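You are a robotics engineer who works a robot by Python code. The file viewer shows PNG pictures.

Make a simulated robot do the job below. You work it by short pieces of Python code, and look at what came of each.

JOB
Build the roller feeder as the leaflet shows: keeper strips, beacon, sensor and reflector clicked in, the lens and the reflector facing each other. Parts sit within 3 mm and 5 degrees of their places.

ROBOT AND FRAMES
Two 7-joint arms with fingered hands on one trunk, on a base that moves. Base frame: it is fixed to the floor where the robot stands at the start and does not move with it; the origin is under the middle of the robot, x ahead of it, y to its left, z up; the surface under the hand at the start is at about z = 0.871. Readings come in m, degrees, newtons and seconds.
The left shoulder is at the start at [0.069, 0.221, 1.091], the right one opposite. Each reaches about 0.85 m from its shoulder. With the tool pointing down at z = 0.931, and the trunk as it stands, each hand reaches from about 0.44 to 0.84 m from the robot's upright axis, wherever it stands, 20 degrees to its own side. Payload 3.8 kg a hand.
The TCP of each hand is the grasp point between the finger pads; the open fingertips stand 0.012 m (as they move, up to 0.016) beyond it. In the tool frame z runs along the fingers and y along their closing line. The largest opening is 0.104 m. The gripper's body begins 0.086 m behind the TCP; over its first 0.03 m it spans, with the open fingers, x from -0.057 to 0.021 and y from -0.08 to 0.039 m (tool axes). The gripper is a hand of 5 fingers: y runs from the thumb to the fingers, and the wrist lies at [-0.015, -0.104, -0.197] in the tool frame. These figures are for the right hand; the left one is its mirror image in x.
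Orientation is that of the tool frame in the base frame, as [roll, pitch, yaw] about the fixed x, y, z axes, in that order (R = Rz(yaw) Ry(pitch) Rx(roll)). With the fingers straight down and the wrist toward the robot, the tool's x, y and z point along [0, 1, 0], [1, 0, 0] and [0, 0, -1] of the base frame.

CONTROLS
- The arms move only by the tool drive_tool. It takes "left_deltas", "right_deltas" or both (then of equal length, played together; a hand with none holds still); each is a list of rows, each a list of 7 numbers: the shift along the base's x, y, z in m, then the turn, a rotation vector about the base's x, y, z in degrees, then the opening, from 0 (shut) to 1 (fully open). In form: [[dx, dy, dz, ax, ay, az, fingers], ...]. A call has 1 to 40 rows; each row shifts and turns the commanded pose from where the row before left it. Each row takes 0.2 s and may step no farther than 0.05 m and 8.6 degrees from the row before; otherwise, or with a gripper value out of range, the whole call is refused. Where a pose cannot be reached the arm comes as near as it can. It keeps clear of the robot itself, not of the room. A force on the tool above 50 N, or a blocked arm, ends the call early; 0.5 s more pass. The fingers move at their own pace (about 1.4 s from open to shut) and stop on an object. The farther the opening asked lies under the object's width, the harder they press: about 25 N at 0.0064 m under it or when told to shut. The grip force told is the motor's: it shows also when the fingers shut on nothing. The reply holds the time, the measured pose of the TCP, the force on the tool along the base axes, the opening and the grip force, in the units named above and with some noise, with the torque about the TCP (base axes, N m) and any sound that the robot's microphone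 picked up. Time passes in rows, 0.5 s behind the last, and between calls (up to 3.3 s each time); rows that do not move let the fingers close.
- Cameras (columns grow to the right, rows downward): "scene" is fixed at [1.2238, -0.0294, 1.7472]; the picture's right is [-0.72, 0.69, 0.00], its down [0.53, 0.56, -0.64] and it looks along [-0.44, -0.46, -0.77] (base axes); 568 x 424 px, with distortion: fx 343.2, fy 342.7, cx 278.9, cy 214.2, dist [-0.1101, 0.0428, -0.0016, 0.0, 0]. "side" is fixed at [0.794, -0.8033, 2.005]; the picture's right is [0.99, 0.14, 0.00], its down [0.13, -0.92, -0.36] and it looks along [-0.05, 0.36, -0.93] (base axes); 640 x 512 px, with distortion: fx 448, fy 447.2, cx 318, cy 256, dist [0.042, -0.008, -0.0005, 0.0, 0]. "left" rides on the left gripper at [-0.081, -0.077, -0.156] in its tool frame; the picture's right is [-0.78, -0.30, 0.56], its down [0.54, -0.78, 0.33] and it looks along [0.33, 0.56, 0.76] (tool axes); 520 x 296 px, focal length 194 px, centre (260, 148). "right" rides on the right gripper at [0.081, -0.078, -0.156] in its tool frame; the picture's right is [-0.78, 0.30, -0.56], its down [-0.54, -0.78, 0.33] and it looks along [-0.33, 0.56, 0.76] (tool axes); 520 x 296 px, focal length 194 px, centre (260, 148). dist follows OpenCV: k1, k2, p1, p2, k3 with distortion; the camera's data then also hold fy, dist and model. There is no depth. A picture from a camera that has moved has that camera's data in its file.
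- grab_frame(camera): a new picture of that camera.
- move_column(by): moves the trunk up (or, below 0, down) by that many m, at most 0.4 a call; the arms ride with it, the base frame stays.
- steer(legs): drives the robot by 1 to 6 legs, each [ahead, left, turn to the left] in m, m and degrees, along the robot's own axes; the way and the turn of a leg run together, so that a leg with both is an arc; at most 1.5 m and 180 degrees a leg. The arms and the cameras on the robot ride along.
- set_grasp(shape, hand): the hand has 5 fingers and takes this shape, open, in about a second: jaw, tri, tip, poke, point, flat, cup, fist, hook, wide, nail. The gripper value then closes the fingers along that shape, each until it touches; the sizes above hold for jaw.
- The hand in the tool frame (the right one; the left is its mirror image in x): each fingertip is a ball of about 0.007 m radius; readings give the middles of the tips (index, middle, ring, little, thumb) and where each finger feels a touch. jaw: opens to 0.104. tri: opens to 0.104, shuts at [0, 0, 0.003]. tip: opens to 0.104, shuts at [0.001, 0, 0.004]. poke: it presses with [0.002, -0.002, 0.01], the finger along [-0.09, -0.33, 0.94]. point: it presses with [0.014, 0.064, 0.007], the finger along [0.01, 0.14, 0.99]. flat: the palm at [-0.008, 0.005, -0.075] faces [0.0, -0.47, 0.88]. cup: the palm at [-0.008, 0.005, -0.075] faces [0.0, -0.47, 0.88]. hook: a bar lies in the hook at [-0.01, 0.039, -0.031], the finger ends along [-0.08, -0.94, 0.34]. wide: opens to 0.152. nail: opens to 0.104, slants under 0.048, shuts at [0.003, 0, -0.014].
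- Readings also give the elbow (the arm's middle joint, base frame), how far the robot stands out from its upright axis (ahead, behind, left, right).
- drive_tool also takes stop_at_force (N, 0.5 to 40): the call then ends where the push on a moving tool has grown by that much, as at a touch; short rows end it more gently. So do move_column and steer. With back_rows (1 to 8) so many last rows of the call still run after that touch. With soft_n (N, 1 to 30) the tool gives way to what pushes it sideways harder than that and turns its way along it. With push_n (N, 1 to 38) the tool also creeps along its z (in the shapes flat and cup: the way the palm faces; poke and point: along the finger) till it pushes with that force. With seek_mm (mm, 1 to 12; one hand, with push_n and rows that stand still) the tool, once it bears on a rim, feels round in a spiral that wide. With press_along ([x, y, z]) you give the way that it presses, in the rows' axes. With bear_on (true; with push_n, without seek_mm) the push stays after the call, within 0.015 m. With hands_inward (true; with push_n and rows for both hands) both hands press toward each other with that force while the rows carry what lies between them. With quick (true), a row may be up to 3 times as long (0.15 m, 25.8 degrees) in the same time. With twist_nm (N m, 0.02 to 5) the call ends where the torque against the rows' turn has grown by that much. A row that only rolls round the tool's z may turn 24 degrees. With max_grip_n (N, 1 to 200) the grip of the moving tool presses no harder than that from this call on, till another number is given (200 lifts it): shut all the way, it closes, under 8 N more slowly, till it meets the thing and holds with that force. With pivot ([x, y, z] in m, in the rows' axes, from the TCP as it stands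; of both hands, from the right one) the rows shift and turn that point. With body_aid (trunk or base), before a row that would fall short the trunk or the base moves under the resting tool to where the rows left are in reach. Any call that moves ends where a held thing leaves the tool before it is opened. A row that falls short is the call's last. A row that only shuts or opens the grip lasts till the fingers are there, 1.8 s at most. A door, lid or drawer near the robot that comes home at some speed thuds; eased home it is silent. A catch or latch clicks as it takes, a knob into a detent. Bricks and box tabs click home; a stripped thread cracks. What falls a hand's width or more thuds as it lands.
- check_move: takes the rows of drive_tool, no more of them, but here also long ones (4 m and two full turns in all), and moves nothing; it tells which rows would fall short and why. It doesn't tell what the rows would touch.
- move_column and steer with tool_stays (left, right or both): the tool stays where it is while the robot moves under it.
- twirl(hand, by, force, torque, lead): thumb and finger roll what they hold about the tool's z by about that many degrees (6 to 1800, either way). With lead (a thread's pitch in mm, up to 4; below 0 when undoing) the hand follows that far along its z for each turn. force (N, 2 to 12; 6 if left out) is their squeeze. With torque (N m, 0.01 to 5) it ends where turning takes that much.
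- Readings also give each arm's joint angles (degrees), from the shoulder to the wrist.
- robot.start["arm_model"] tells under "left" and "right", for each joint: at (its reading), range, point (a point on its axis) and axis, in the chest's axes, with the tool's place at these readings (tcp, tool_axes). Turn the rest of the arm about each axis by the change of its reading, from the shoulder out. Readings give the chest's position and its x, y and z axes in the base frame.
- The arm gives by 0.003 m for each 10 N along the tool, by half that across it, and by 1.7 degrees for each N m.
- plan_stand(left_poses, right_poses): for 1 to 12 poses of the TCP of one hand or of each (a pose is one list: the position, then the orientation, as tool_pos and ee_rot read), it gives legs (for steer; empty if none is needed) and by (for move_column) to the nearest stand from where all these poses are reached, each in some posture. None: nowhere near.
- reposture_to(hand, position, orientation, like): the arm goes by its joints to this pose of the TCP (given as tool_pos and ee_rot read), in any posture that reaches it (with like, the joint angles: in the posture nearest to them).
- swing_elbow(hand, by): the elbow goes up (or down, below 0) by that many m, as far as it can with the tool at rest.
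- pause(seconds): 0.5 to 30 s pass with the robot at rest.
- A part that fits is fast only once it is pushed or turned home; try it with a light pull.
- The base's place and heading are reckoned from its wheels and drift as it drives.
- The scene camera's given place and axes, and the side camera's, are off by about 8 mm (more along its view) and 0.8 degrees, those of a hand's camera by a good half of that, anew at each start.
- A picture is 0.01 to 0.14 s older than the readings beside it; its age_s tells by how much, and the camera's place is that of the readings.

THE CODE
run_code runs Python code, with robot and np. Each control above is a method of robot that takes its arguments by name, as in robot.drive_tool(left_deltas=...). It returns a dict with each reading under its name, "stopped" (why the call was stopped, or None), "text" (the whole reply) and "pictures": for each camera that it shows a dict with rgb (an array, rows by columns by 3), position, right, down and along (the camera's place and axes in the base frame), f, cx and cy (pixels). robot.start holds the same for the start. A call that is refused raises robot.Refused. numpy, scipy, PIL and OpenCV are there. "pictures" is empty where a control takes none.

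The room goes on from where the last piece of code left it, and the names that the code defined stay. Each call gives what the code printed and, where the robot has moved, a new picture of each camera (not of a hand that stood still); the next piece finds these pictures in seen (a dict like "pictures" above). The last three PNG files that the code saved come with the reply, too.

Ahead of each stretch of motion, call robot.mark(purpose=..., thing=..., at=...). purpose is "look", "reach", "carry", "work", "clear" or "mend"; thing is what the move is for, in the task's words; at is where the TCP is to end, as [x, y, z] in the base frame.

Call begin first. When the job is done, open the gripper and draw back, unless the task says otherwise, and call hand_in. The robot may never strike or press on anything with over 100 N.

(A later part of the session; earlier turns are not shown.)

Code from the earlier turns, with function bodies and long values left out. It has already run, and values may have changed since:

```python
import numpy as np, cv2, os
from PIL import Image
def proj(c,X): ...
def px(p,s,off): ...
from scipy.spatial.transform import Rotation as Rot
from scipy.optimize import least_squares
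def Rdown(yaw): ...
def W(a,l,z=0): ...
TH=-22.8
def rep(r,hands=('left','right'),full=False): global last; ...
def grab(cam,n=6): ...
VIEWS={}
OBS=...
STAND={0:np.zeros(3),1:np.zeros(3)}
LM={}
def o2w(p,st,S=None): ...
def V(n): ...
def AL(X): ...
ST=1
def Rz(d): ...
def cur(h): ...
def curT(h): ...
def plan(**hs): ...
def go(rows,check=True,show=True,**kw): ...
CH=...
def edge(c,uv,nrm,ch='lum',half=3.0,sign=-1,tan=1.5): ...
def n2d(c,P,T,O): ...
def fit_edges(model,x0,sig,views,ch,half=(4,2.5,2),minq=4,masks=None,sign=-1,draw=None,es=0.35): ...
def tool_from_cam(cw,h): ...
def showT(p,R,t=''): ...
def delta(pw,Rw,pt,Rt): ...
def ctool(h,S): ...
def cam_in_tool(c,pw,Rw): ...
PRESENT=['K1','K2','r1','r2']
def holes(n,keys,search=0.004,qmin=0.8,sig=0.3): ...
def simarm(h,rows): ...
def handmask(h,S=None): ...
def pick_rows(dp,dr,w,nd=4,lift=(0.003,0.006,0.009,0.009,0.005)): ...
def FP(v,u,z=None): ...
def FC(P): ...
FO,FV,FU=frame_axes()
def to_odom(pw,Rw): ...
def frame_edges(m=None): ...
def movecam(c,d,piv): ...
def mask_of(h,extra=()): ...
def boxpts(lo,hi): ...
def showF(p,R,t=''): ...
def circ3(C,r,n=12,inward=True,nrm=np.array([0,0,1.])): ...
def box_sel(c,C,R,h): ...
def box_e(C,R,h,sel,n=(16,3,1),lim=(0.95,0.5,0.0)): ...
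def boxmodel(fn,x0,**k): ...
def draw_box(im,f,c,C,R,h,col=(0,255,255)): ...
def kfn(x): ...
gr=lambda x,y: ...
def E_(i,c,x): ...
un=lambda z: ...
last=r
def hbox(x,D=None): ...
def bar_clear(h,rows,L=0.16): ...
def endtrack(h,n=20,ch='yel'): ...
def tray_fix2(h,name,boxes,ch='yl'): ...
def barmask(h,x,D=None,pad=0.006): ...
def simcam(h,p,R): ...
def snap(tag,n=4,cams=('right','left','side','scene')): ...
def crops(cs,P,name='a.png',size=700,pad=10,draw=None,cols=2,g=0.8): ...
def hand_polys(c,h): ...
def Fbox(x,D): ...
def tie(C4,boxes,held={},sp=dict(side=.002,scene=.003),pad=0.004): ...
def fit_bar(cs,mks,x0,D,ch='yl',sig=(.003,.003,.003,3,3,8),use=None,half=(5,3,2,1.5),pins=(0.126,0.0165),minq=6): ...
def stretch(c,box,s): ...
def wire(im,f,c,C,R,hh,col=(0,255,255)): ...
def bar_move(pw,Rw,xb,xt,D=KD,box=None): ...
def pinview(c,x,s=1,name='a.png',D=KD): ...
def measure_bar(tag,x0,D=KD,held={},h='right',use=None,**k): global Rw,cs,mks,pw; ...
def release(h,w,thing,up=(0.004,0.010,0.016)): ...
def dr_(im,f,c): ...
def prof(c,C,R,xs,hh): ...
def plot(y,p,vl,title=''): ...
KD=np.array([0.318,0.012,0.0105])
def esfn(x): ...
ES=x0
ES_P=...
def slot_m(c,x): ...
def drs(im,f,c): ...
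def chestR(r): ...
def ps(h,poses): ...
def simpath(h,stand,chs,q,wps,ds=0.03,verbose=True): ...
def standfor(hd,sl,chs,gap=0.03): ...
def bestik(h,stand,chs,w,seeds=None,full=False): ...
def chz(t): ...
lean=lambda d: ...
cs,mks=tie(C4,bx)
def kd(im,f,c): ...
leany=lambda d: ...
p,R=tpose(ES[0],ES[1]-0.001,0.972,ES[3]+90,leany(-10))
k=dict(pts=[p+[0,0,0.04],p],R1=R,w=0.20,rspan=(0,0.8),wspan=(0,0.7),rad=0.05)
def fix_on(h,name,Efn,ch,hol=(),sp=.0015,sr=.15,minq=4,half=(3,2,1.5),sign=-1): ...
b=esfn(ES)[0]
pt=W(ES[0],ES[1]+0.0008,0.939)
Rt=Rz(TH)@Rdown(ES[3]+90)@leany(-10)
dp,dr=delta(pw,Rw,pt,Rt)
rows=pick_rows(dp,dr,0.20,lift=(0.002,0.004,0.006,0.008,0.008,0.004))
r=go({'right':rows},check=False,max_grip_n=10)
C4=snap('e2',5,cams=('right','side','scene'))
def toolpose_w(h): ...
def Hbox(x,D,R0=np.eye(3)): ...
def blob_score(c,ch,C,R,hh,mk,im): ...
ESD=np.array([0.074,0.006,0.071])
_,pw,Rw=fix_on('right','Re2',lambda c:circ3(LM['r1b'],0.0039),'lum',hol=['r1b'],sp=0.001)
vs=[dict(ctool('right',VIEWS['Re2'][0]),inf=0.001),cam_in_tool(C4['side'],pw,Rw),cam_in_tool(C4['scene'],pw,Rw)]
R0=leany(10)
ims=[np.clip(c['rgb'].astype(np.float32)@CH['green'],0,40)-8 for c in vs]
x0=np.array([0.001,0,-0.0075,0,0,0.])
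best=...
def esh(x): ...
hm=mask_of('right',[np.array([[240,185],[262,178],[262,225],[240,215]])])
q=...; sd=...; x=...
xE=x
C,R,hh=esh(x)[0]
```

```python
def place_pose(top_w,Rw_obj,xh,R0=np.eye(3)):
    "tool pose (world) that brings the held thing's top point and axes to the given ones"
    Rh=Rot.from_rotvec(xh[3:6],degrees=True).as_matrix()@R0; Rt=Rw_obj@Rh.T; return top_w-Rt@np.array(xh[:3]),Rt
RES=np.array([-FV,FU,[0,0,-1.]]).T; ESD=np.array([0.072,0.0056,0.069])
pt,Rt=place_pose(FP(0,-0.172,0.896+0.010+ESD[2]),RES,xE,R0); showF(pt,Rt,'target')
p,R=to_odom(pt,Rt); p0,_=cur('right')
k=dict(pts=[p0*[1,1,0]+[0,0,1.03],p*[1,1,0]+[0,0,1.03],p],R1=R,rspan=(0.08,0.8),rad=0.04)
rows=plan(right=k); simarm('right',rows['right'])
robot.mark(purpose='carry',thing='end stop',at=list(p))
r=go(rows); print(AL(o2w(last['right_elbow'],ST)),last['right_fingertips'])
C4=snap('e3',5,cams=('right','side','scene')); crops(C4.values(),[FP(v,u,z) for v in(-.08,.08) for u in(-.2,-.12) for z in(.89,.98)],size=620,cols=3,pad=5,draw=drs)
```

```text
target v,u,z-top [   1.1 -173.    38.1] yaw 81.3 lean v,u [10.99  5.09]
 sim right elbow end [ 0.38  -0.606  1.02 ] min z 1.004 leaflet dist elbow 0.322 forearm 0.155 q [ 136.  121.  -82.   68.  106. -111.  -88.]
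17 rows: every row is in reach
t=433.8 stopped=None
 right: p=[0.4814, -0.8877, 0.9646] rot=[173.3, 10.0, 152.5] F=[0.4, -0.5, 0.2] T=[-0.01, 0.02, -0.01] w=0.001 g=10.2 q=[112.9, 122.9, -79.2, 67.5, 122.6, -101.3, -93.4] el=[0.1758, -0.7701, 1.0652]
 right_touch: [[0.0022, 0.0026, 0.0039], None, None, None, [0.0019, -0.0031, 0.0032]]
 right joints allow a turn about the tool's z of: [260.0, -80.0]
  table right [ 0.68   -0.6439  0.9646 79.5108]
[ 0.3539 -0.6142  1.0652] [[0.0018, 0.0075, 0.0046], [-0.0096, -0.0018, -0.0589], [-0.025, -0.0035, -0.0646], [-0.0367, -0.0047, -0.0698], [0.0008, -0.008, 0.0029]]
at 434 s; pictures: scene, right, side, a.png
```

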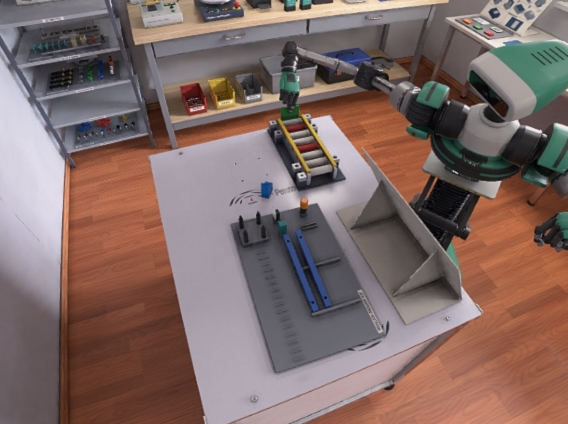

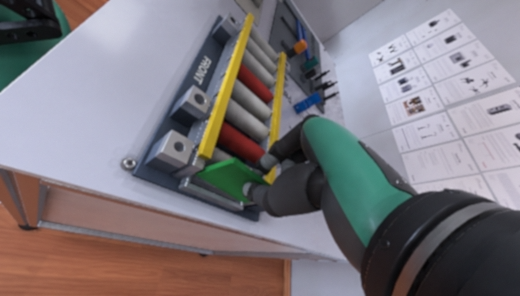

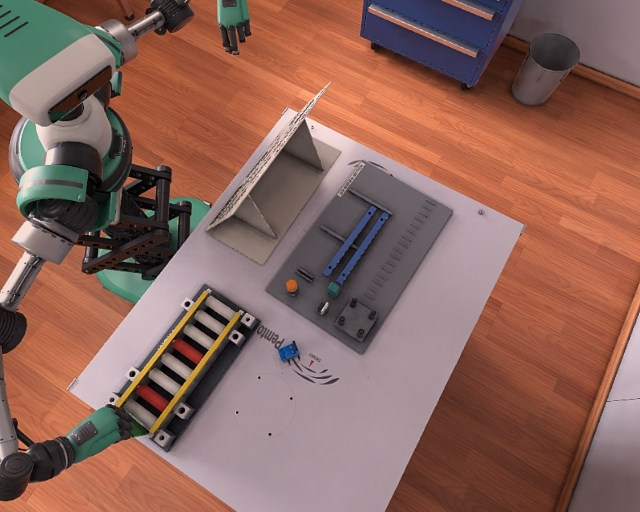

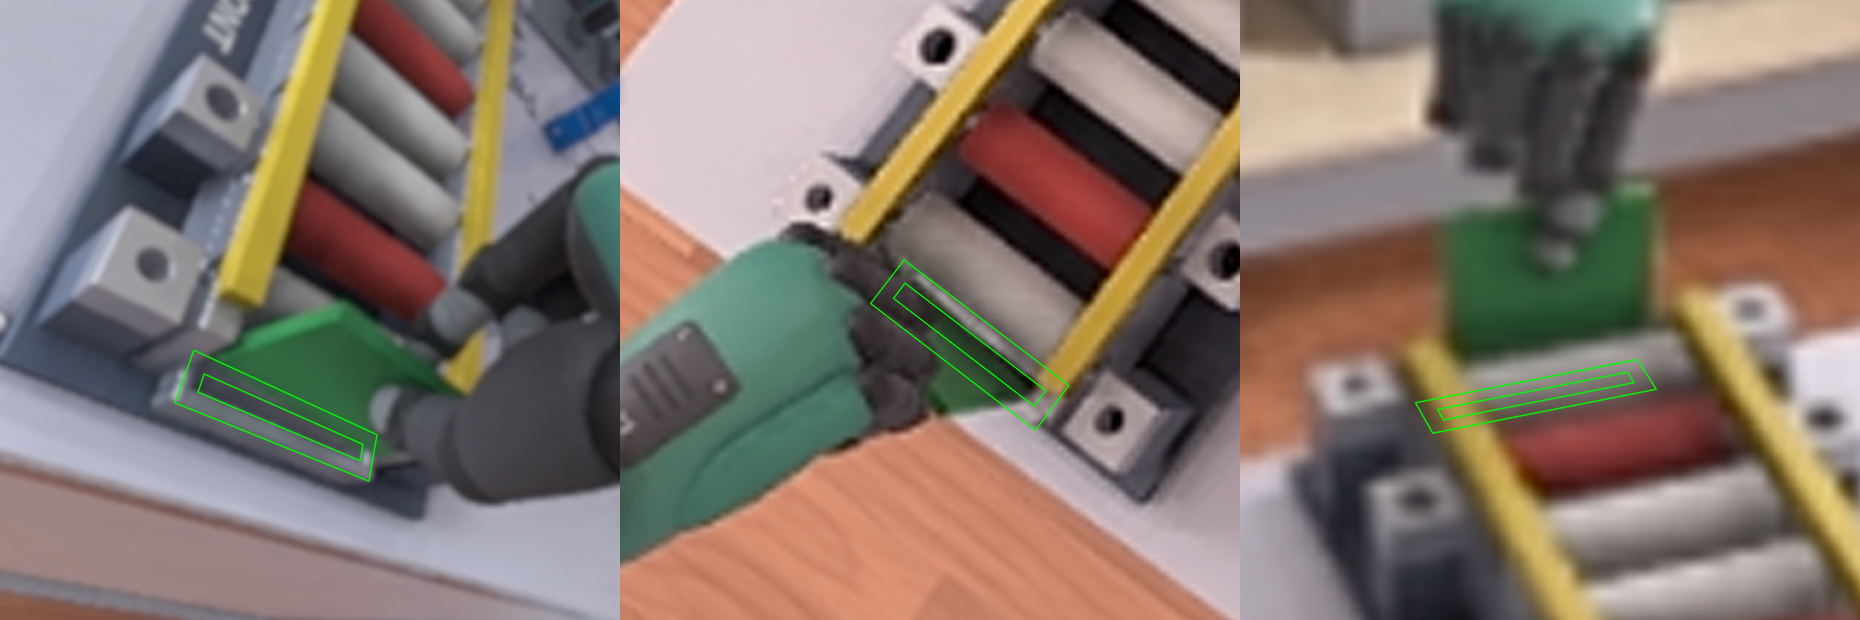

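```python
def fit_cam2(c,mk,groups,sp=0.002,sr=0.15,half=(4,2.5,2),verbose=True):
    "groups: list of (E,ch,minq,sigma)"
    piv=c['position']; sg=np.r_[[sp]*3,[np.radians(sr)]*3]; z=np.zeros(6)
    for hf in half:
        cc=movecam(c,z*sg,piv); M=[]
        for E,ch,mq,s_ in groups:
            uv,nr=n2d(cc,*E); off,q=edge(cc,uv,nr,ch,hf,-1,tan=1.0); ok=(q>mq)&((E[0]-cc['position'])@cc['along']>0.05)&mk(uv); M.append((E[0][ok],(uv+nr*off[:,None])[ok],nr[ok],s_))
        def res(z):
            cc=movecam(c,z*sg,piv); return np.concatenate([((proj(cc,P)-e)*n).sum(1)/s_ for P,e,n,s_ in M if len(P)]+[z])
        s=least_squares(res,z,loss='cauchy',f_scale=1.5); z=s.x
    if verbose: print('n',[len(m[0]) for m in M],'med',np.median(np.abs(s.fun)).round(2),'shift',(AL(z[:3]*sg[:3])*1e3).round(1),np.degrees(z[3:]*sg[3:]).round(2))
    return movecam(c,z*sg,piv)
KB=[Fbox([v,0,0.00525,0,0,0],KD) for v in(-.05,.05)]
def tie2(C4,hull,h='right',extra=()):
    "hull: world points of the held thing(s) to be masked"
    out={};mks={}
    for cam,c in C4.items():
        own=cam if cam in('left','right') else None; hp=[p for k in('left','right') if k!=cam for p in hand_polys(c,k)]
        bp=[proj(c,P) for P in list(hull)+list(extra)]; kp=[proj(c,C+boxpts(-hh+.002,hh-.002)@R.T) for C,R,hh in KB]
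        inf=dict(right=0.0008,left=0,side=0.0002,scene=0.0004)[cam]
        E=frame_edges(); ok=mask_of(None,kp)(proj(c,E[0])); E=tuple(e[ok] for e in E)
        EK=[box_e(C,R,hh,box_sel(c,C,R,hh),n=(30,0,0)) for C,R,hh in KB]; EK=tuple(np.vstack([e[j] for e in EK]) for j in range(3))
        print(cam,end=' '); out[cam]=fit_cam2(c,mask_of(own,hp+bp),[(E,'lum',7,0.5),(EK,'yl',8,1.2)],sp=0.002,sr=0.15 if own else 0.08,half=(4,2.5,2) if own else (2.5,1.5,1.5))
        out[cam]['inf']=inf; mks[cam]=mask_of(own,hp)
    return out,mks
def ESbox(x,D=None):
    "x: v,u,z of the middle of the lower edge; rotation vector about (v,u,up) in degrees"
    D=ESD if D is None else D; B=np.array([FV,FU,[0,0,1.]]).T; R=B@Rot.from_rotvec(x[3:6],degrees=True).as_matrix(); return FP(x[0],x[1],x[2])+R[:,2]*D[2]/2,R,np.array(D)/2
def meas_ES(tag,x0):
    global cs,mks,pw,Rw
    C4=snap(tag,6,cams=('right','side','scene')); C,R,hh=ESbox(x0); cs,mks=tie2(C4,[C+boxpts(-hh-.003,hh+.003)@R.T])
    pw,Rw=tool_from_cam(cs['right'],'right'); showF(pw,Rw,'tool')
    mks['right']=hm; mks['scene']=lambda uv:(uv[:,1]<proj(cs['scene'],FP(0,-0.147,0.935))[0,1]-3)&mask_of(None,[proj(cs['scene'],pw+boxpts([-.012,-.012,-.015],[.012,.012,.05]))])(uv)
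    x,sd,q=fit_edges(boxmodel(lambda x:[ESbox(x)],x0,n=(12,1,12),lim=(.85,0,.85)),x0,[.002,.002,.002,2,2,2],list(cs.values()),'green',half=(4,2.5,2),minq=4,masks=list(mks.values()))
    print('plate bottom v,u,z',(x[:3]*1e3).round(1),'rot',x[3:].round(2),'sd',(sd[:3]*1e3).round(2),sd[3:].round(2),q)
    C,R,hh=ESbox(x)
    def d_(im,f,c): drs(im,f,c); wire(im,f,c,C,R,hh)
    crops(cs.values(),[FP(v,u,z) for v in(-.045,.045) for u in(-.18,-.16) for z in(.89,.975)],size=620,cols=3,pad=5,draw=d_); return x
xs=meas_ES('e4',np.array([0,-0.172,0.906,0,0,0]))
Rh=Rot.from_rotvec(xE[3:6],degrees=True).as_matrix()@R0; print('from in-hand pose',(FC(pw+Rw@(xE[:3]+Rh[:,2]*ESD[2]))*1e3).round(1))
```

```text
right n [71, 103] med 0.28 shift [ 0.4 -0.2 -1.3] [0.1  0.04 0.01]
side n [126, 97] med 0.26 shift [0.2 0.3 1.7] [-0.01 -0.02  0.02]
scene n [81, 108] med 0.45 shift [-0.3 -0.7 -0.6] [-0.01 -0.02  0.02]
tool v,u,z-top [  -1.5 -174.6   36. ] yaw 81.51 lean v,u [10.86  4.99]
plate bottom v,u,z [  -0.9 -167.7  902.6] rot [ 5.08 -1.13 -7.11] sd [0.48 0.46 0.96] [0.36 0.48 0.46] (0.25, 46)
from in-hand pose [  -2.7 -173.8  903.9]
at 434 s; pictures: a.png
```

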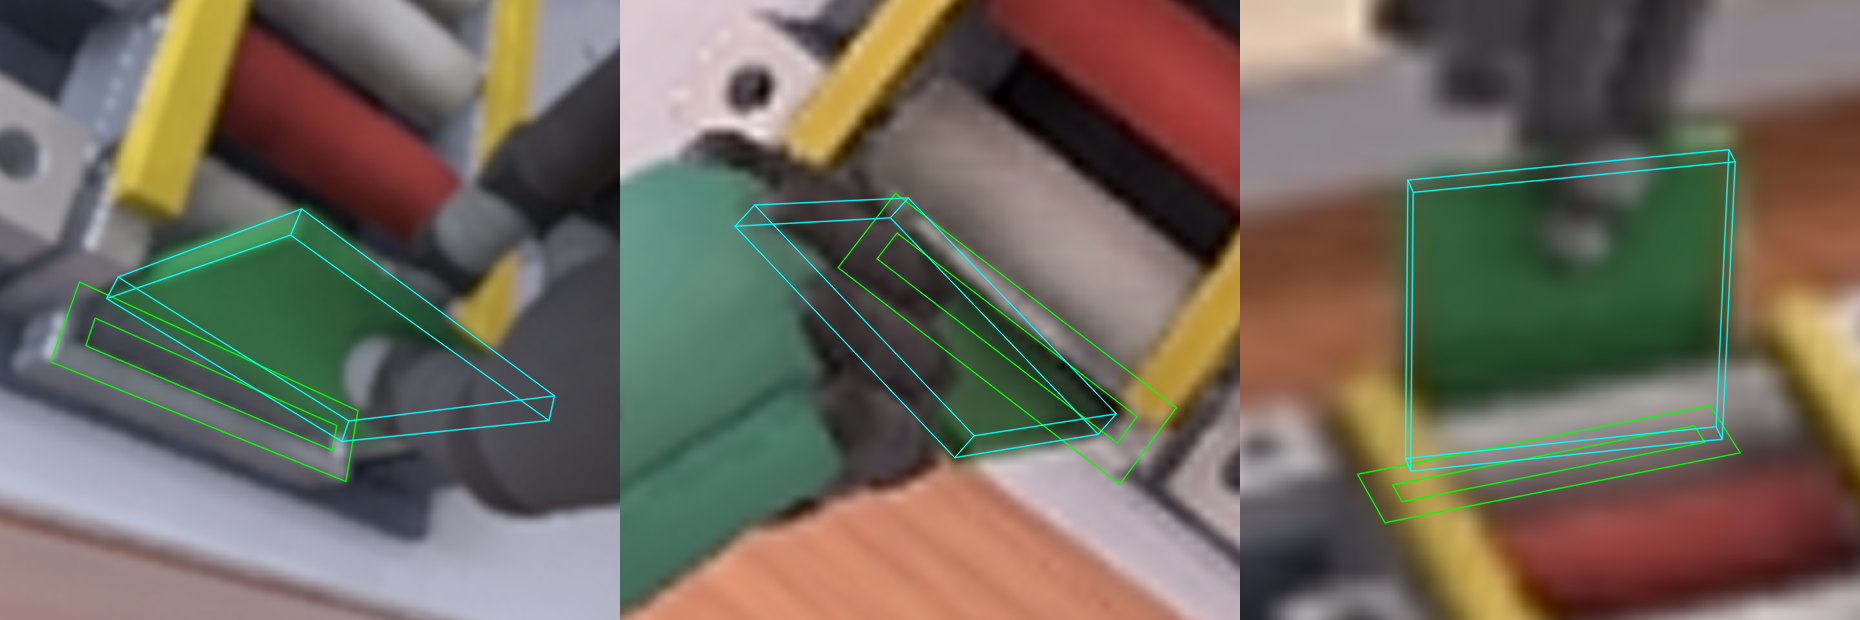

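```python
S=grab('right',16); cr=dict(cs['right'],rgb=S['rgb'],f32=S['f32'])
im,f=stretch(cr,(180,145,280,215),9); im2,_=stretch(V('Re2'),(180,145,280,215),9)
Image.fromarray(np.hstack([im,im2])).save('a.png')
S=grab('side',16); cs['side']=dict(cs['side'],rgb=S['rgb'],f32=S['f32']); S=grab('scene',16); cs['scene']=dict(cs['scene'],rgb=S['rgb'],f32=S['f32'])
Image.fromarray(np.hstack([stretch(cs['side'],(115,405,165,455),16)[0],stretch(cs['scene'],(268,88,318,138),16)[0]])).save('b.png')
r=robot.pause(seconds=0.5); print(r['right_fingertips'],r['right_touch'],r['right_mean force'])
```

```text
[[0.0018, 0.0075, 0.0046], [-0.0096, -0.0018, -0.0589], [-0.025, -0.0035, -0.0646], [-0.0367, -0.0047, -0.0698], [0.0008, -0.008, 0.0029]] [[0.0012, 0.0037, 0.0048], None, None, None, [0.002, -0.0033, 0.0027]] [0.09, 0.15, -0.43]
at 434 s; pictures: scene, side, a.png, b.png
```

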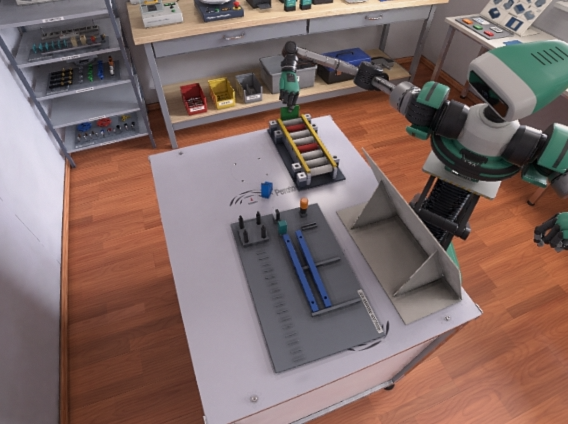

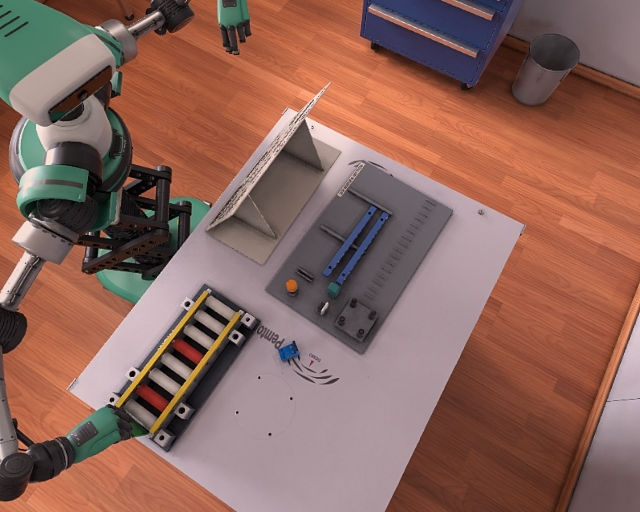

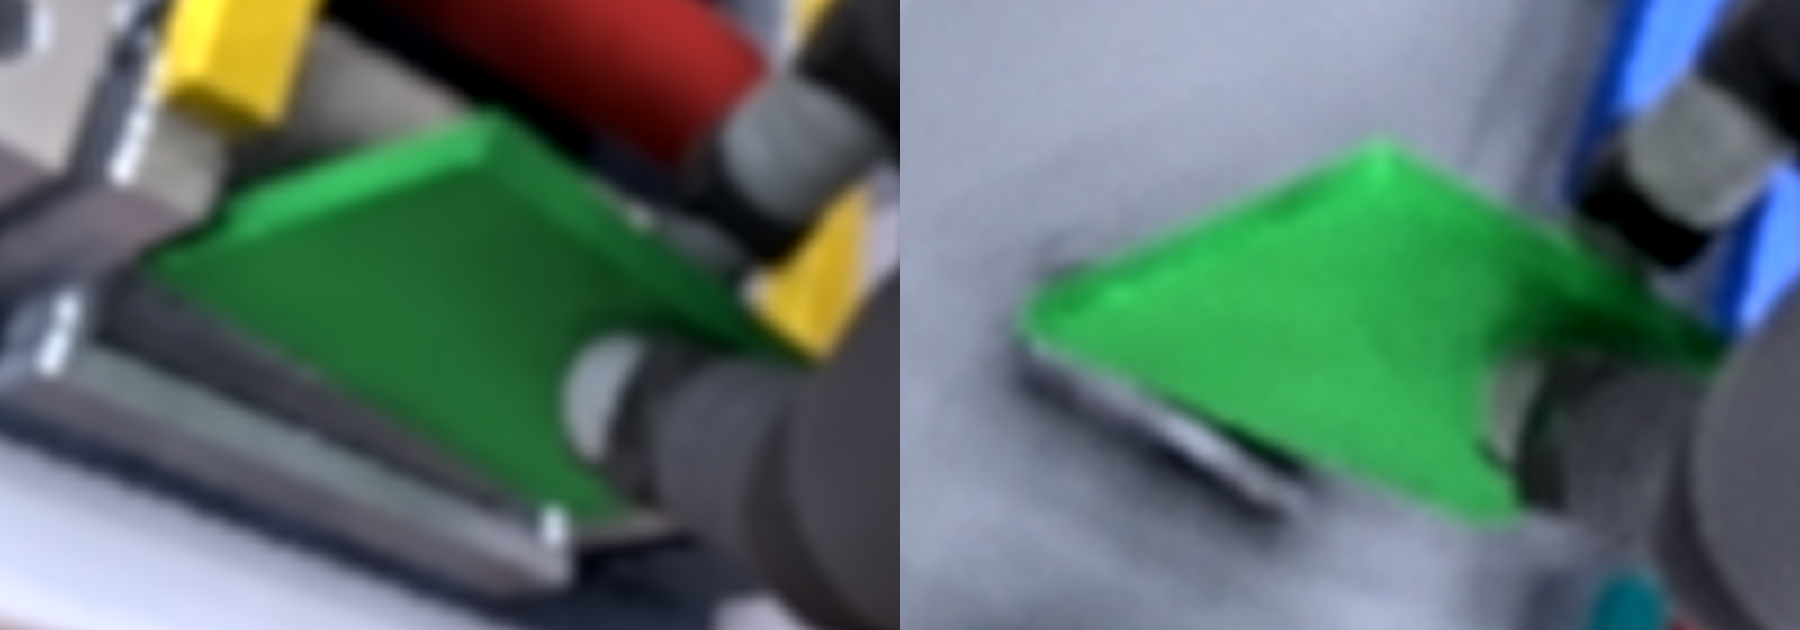

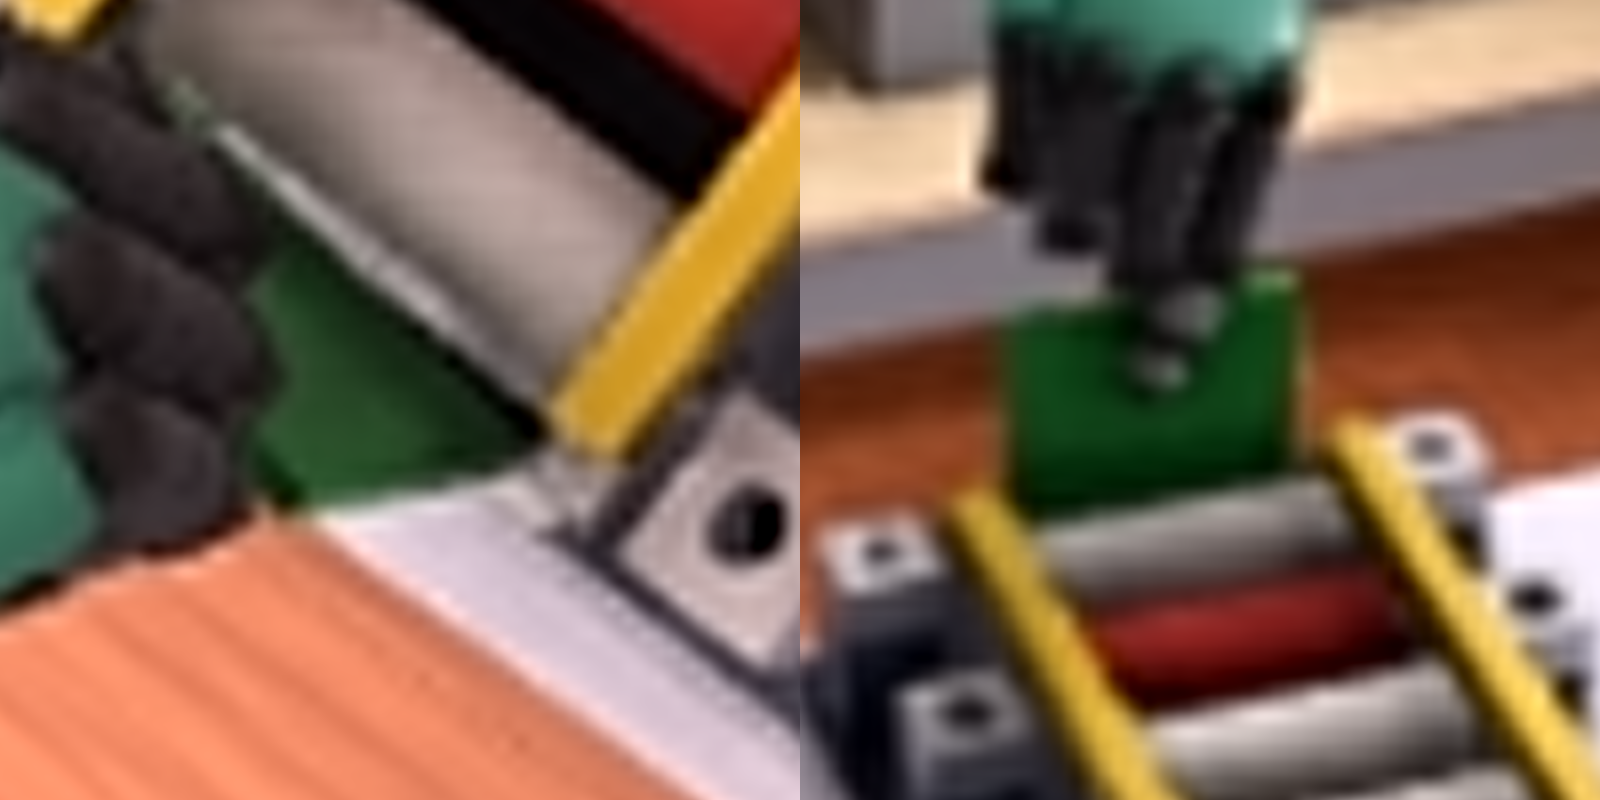

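```python
def fit_box(boxfn,x0,sig,views,masks,ch,pts=(),extra=None,half=(3,2,1.5),minq=4,es=0.5,n=(12,1,12),lim=(.85,0,.85)):
    x0=np.array(x0,float); sig=np.array(sig,float); z=np.zeros(len(x0)); mdl=boxmodel(lambda x:[boxfn(x)],x0,n=n,lim=lim)
    for hf in ((0,) if pts else ())+tuple(half):
        x=x0+z*sig; M=[]
        for c,mk in zip(views,masks):
            uv,nr=n2d(c,*mdl(c,x)); off,q=edge(c,uv,nr,ch,max(hf,1),-1); ok=(q>minq)&(hf>0)&(mk(uv) if mk else True); M.append((c,uv+nr*off[:,None],nr,ok))
        def res(z):
            x=x0+z*sig; C,R,hh=boxfn(x)
            o=[(((proj(c,mdl(c,x)[0])-e)*nr).sum(1)/es)[ok] for c,e,nr,ok in M]+[(proj(c,C+R@(np.array(s)*hh))[0]-uv)/sg for c,s,uv,sg in pts]
            if extra: o.append(np.atleast_1d(extra(x)))
            return np.concatenate(o+[z])
        s=least_squares(res,z,loss='cauchy',f_scale=2); z=s.x
    x=x0+z*sig; sd=np.sqrt(np.diag(np.linalg.inv(s.jac.T@s.jac)))*sig; C,R,hh=boxfn(x)
    print('n',[int(m[3].sum()) for m in M],'med',np.median(np.abs(s.fun)).round(2),'pts',[np.round(proj(c,C+R@(np.array(s_)*hh))[0]-uv,1).tolist() for c,s_,uv,_ in pts]); return x,sd
g=lambda x,y:px((x,y),9,(180,145)); gs=lambda x,y:px((x,y),16,(115,405)); gc=lambda x,y:px((x,y),16,(268,88))
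pts=[(cr,(-1,1,1),g(495,108),.5),(cr,(-1,-1,1),g(482,172),.5),(cr,(-1,-1,-1),g(143,272),.5),(cr,(1,-1,-1),g(592,520),.5),(cs['scene'],(1,-1,1),gc(203,308),.5),(cs['scene'],(-1,-1,1),gc(500,272),.5),(cs['side'],(1,1,1),gs(307,517),.5)]
def touchc(x):
    C,R,hh=ESbox(x[:6],x[6:9] if len(x)>6 else None); return (R[:,1]@(pw+Rw@[0.0015,-0.0002,0.0037]-C))/0.0006
x,sd=fit_box(lambda x:ESbox(x[:6],x[6:9]),np.r_[xs,ESD],[.003,.003,.003,4,4,4,.001,.0004,.0015],[cr,cs['side'],cs['scene']],list(mks.values()),'green',pts,touchc)
print((x[:3]*1e3).round(1),x[3:6].round(2),(x[6:]*1e3).round(1),'sd',(sd[:3]*1e3).round(2),sd[3:6].round(2),touchc(x)); xs=x[:6]; ESD=x[6:9]
C,R,hh=ESbox(xs)
def d_(im,f,c): drs(im,f,c); wire(im,f,c,C,R,hh)
crops([cr,cs['side'],cs['scene']],[FP(v,u,z) for v in(-.045,.045) for u in(-.18,-.16) for z in(.89,.975)],size=620,cols=3,pad=5,draw=d_)
```

```text
n [27, 2, 16] med 0.35 pts [[-0.0, 0.6], [-1.2, -0.4], [0.4, -0.5], [-2.9, -0.0], [0.2, 0.0], [-0.5, 0.4], [-0.2, -2.1]]
[  -1.6 -168.2  904.8] [ 6.1  -0.64 -6.69] [73.3  6.6 68.8] sd [0.61 0.58 1.14] [0.53 0.52 0.49] -0.3147004218595424
at 434 s; pictures: a.png
```

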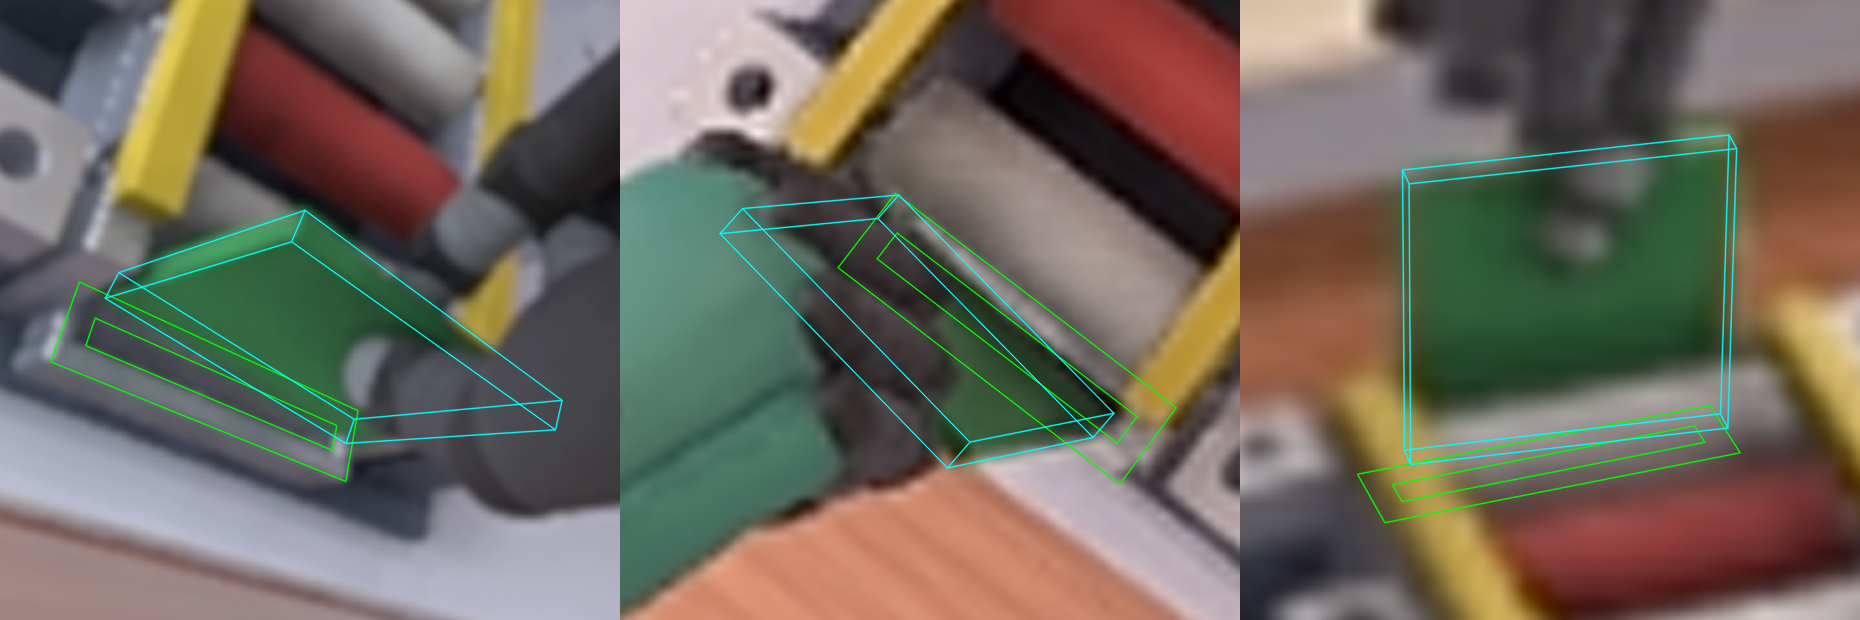

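```python
xt=np.array([0,-0.172,0.9015,0,0,0]); xe=xs.copy(); xe[0]=-0.001
dp,dr=bar_move(pw,Rw,xe,xt,None,ESbox); print(dp,dr)
rows=np.array([[*(dp*[f,f,g_]),*(dr*f),0] for f,g_ in((0.25,0),(0.4,0.2),(0.25,0.4),(0.1,0.4))])
robot.mark(purpose='carry',thing='end stop',at=list(cur('right')[0]+dp))
r=go({'right':rows}); print(last['right_fingertips'])
xs2=meas_ES('e5',xt)
S=grab('right',16); cr=dict(cs['right'],rgb=S['rgb'],f32=S['f32'])
im,f=stretch(cr,(175,145,275,220),9); im2=im.copy(); drs(im2,f,cr); wire(im2,f,cr,*ESbox(xt)); Image.fromarray(np.hstack([im,im2])).save('b.png')
```

```text
[ 0.0027  0.0018 -0.003 ] [-5.615   2.4567  6.6877]
4 rows: every row is in reach
t=435.3 stopped=None
 right: p=[0.4842, -0.8849, 0.9614] rot=[179.6, 10.0, 160.2] F=[0.6, 0.3, -0.9] T=[-0.01, 0.0, -0.02] w=0.001 g=10.1 q=[110.2, 120.7, -77.9, 68.5, 118.8, -103.6, -97.5] el=[0.1892, -0.7749, 1.0729]
 right_touch: [[0.0018, 0.0027, 0.0043], None, None, None, [0.0019, -0.0034, 0.0035]]
 right joints allow a turn about the tool's z of: [260.0, -80.0]
  table right [ 0.6819 -0.6405  0.9614 86.1116]
[[0.0018, 0.0075, 0.0046], [-0.0096, -0.0018, -0.0589], [-0.025, -0.0035, -0.0646], [-0.0367, -0.0047, -0.0698], [0.0008, -0.008, 0.0029]]
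right n [77, 98] med 0.24 shift [-0.6 -1.4 -0.9] [0.16 0.04 0.1 ]
side n [124, 98] med 0.24 shift [0.3 0.3 1.7] [-0.01 -0.02  0.03]
scene n [81, 107] med 0.43 shift [-0.3 -0.7 -0.5] [-0.01 -0.02  0.02]
tool v,u,z-top [   1.5 -171.5   34.1] yaw 88.08 lean v,u [9.99 0.18]
plate bottom v,u,z [  -0.5 -171.1  901.4] rot [0.35 0.35 0.09] sd [0.39 0.32 0.84] [0.25 0.38 0.33] (0.11, 47)
at 435 s; pictures: scene, right, side, a.png, b.png
```

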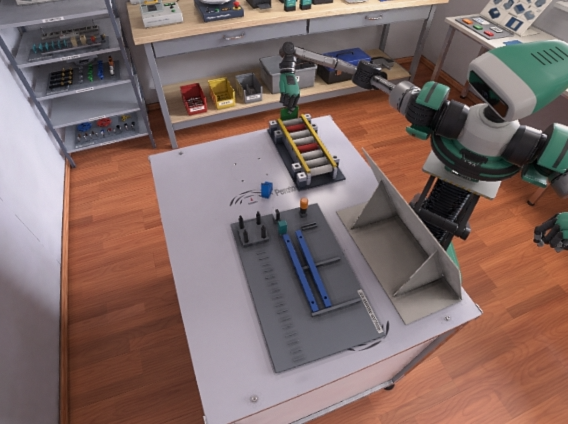

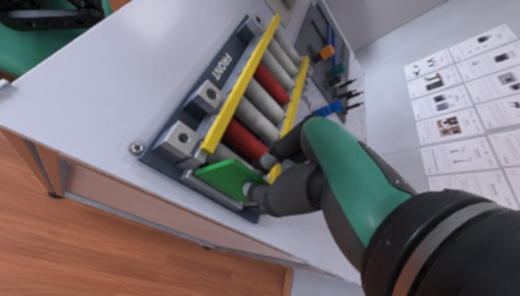

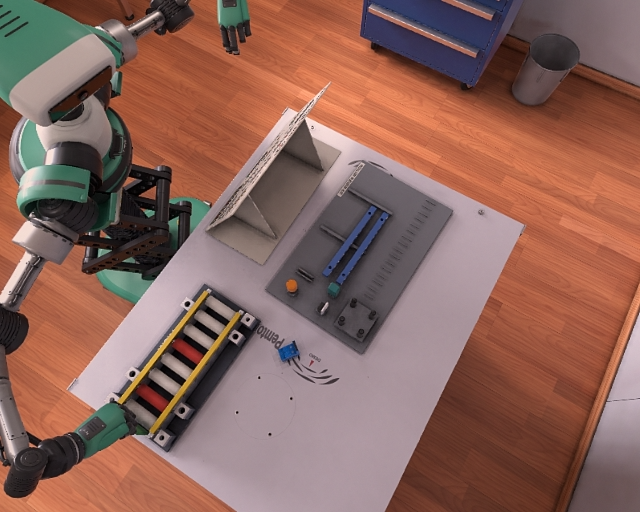

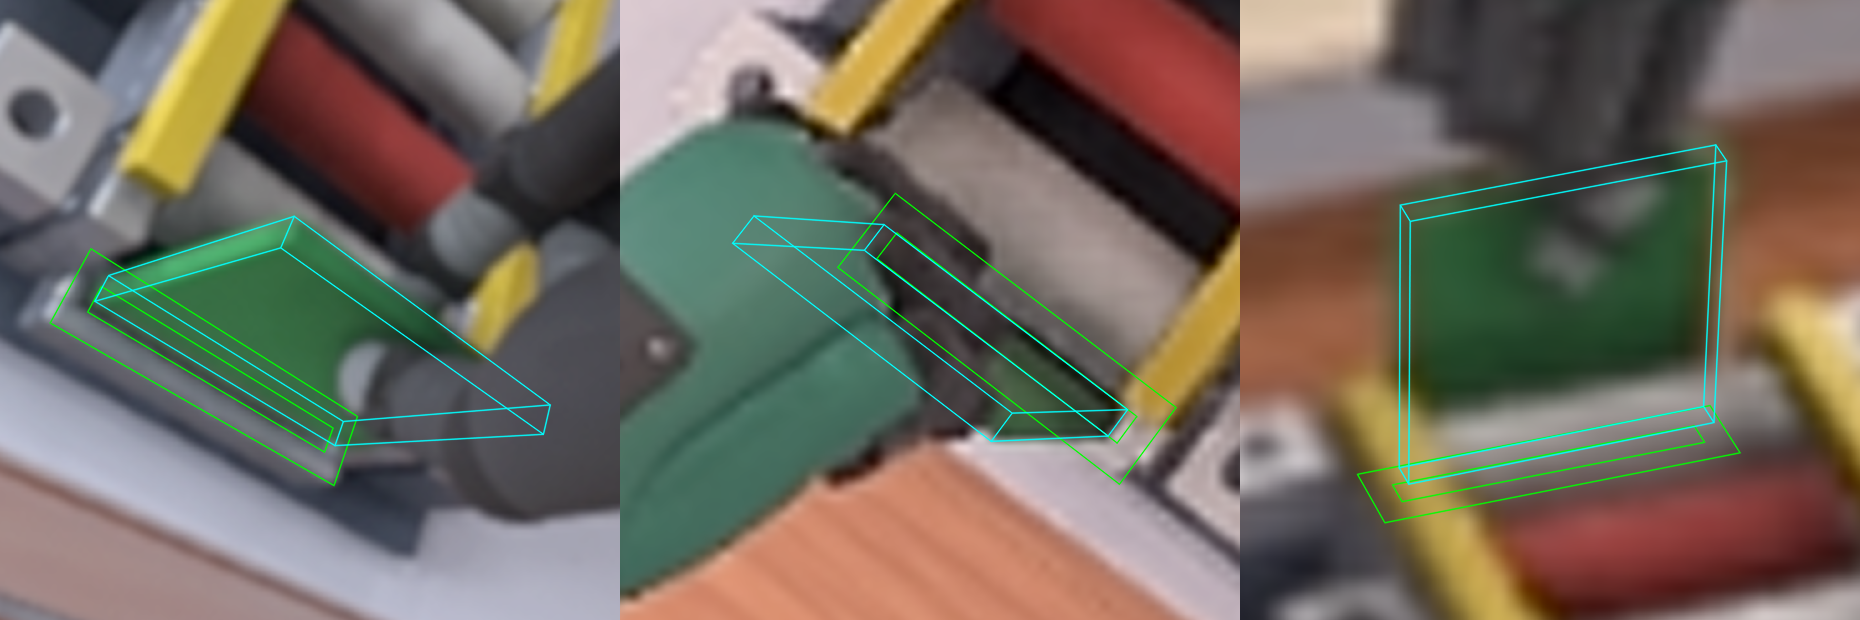

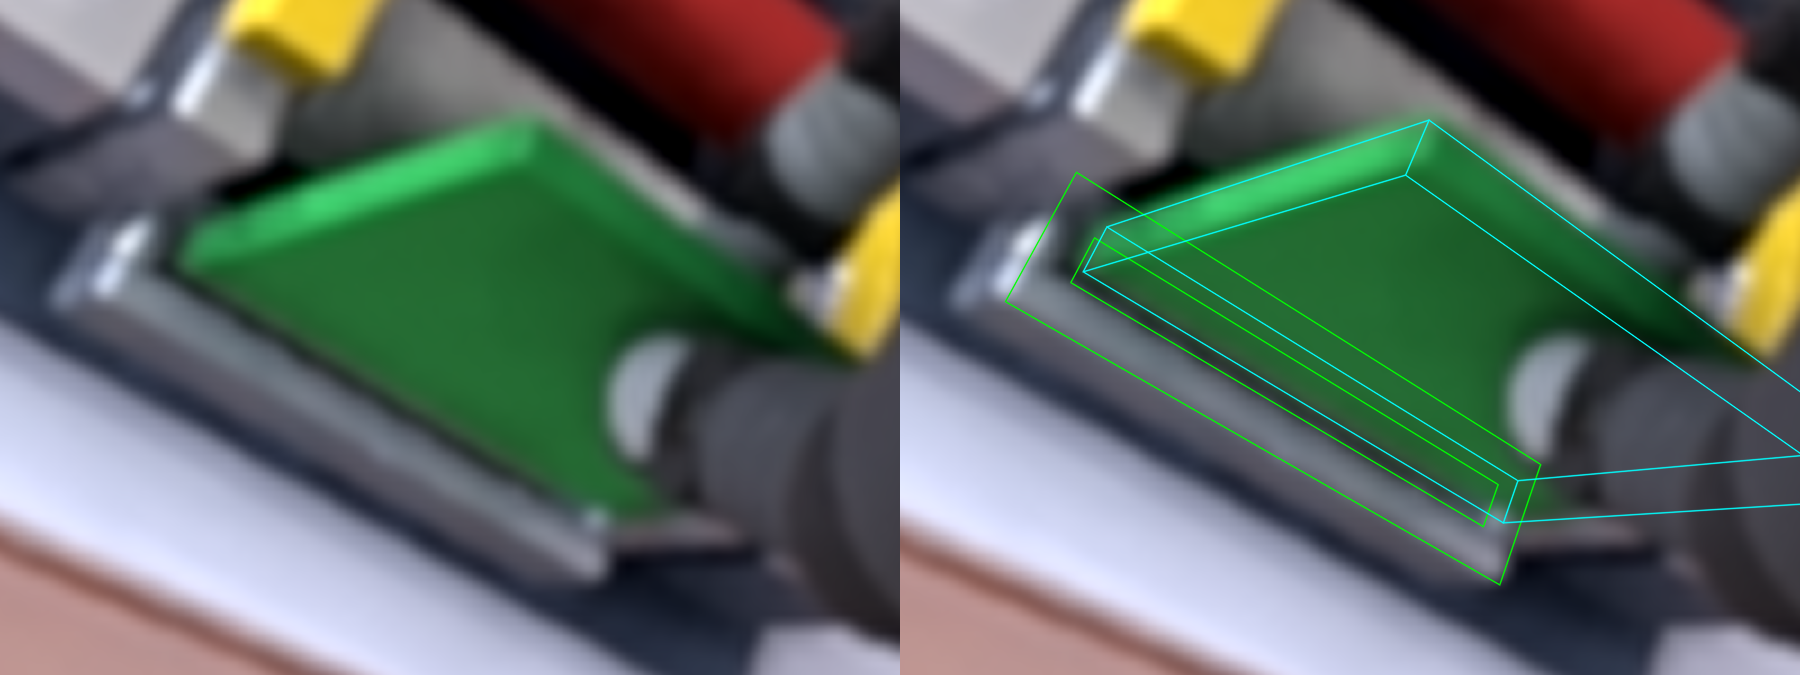

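```python
dp,dr=bar_move(pw,Rw,np.array([-0.0004,-0.1712,0.9014,0.2,0.2,0]),np.array([0,-0.172,0.9014,0,0,0]),None,ESbox)
rows=[[dp[0],dp[1],-0.001,*dr,0]]+[[0,0,-0.002,0,0,0,0]]*5+[[0,0,-0.003,0,0,0,0]]*5
z0=cur('right')[0][2]
robot.mark(purpose='carry',thing='end stop',at=list(cur('right')[0]+[0,0,-0.022]))
r=go({'right':rows},check=False,stop_at_force=3); dz=z0-cur('right')[0][2]; print('down',dz,last['right_fingertips'])
xs3=meas_ES('e6',xt-[0,0,dz,0,0,0])
S=grab('right',12); cr=dict(cs['right'],rgb=S['rgb'],f32=S['f32'])
im,f=stretch(cr,(175,145,275,220),9); im2=im.copy(); drs(im2,f,cr); wire(im2,f,cr,*ESbox(xt-[0,0,dz,0,0,0])); Image.fromarray(np.hstack([im,im2])).save('b.png')
```

```text
t=438.2 stopped=stopped in row 11 (right hand): the force on the tool changed by as much as was asked; the commanded pose now lies on the row's line, as far along as the tool got
 right: p=[0.4853, -0.8858, 0.9391] rot=[179.7, 10.4, 160.2] F=[0.6, -0.4, 0.5] T=[-0.01, -0.03, 0.02] w=0.0032 g=10.0 q=[111.4, 122.2, -82.0, 70.0, 119.2, -100.6, -99.4] el=[0.1815, -0.7761, 1.0685]
 right_touch: [[0.001, 0.0035, 0.0042], None, None, None, [0.002, -0.0026, 0.0029]]
 right joints allow a turn about the tool's z of: [80.0, -80.0]
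 stopped in row 11 (right hand): the force on the tool changed by as much as was asked; the commanded pose now lies on the row's line, as far along as the tool got
  table right [ 0.6832 -0.6411  0.9391 86.0963]
down 0.022299999999999986 [[0.0008, 0.0072, 0.0034], [-0.0096, -0.0018, -0.0589], [-0.025, -0.0035, -0.0646], [-0.0367, -0.0047, -0.0698], [0.0008, -0.008, 0.0029]]
right n [64, 98] med 0.26 shift [-0.2 -0.7  0.1] [ 0.12 -0.    0.06]
side n [124, 95] med 0.26 shift [0.3 0.3 1.8] [-0.01 -0.02  0.03]
scene n [75, 100] med 0.42 shift [-0.4 -0.9 -0.7] [-0.01 -0.02  0.01]
tool v,u,z-top [   1.4 -171.7   11.5] yaw 88.05 lean v,u [10.42  0.02]
plate bottom v,u,z [   0.7 -171.9  878.6] rot [-0.79 -0.12 -1.57] sd [1.14 1.08 1.3 ] [1.1  0.96 0.79] (0.15, 24)
at 438 s; pictures: scene, right, side, a.png, b.png
```

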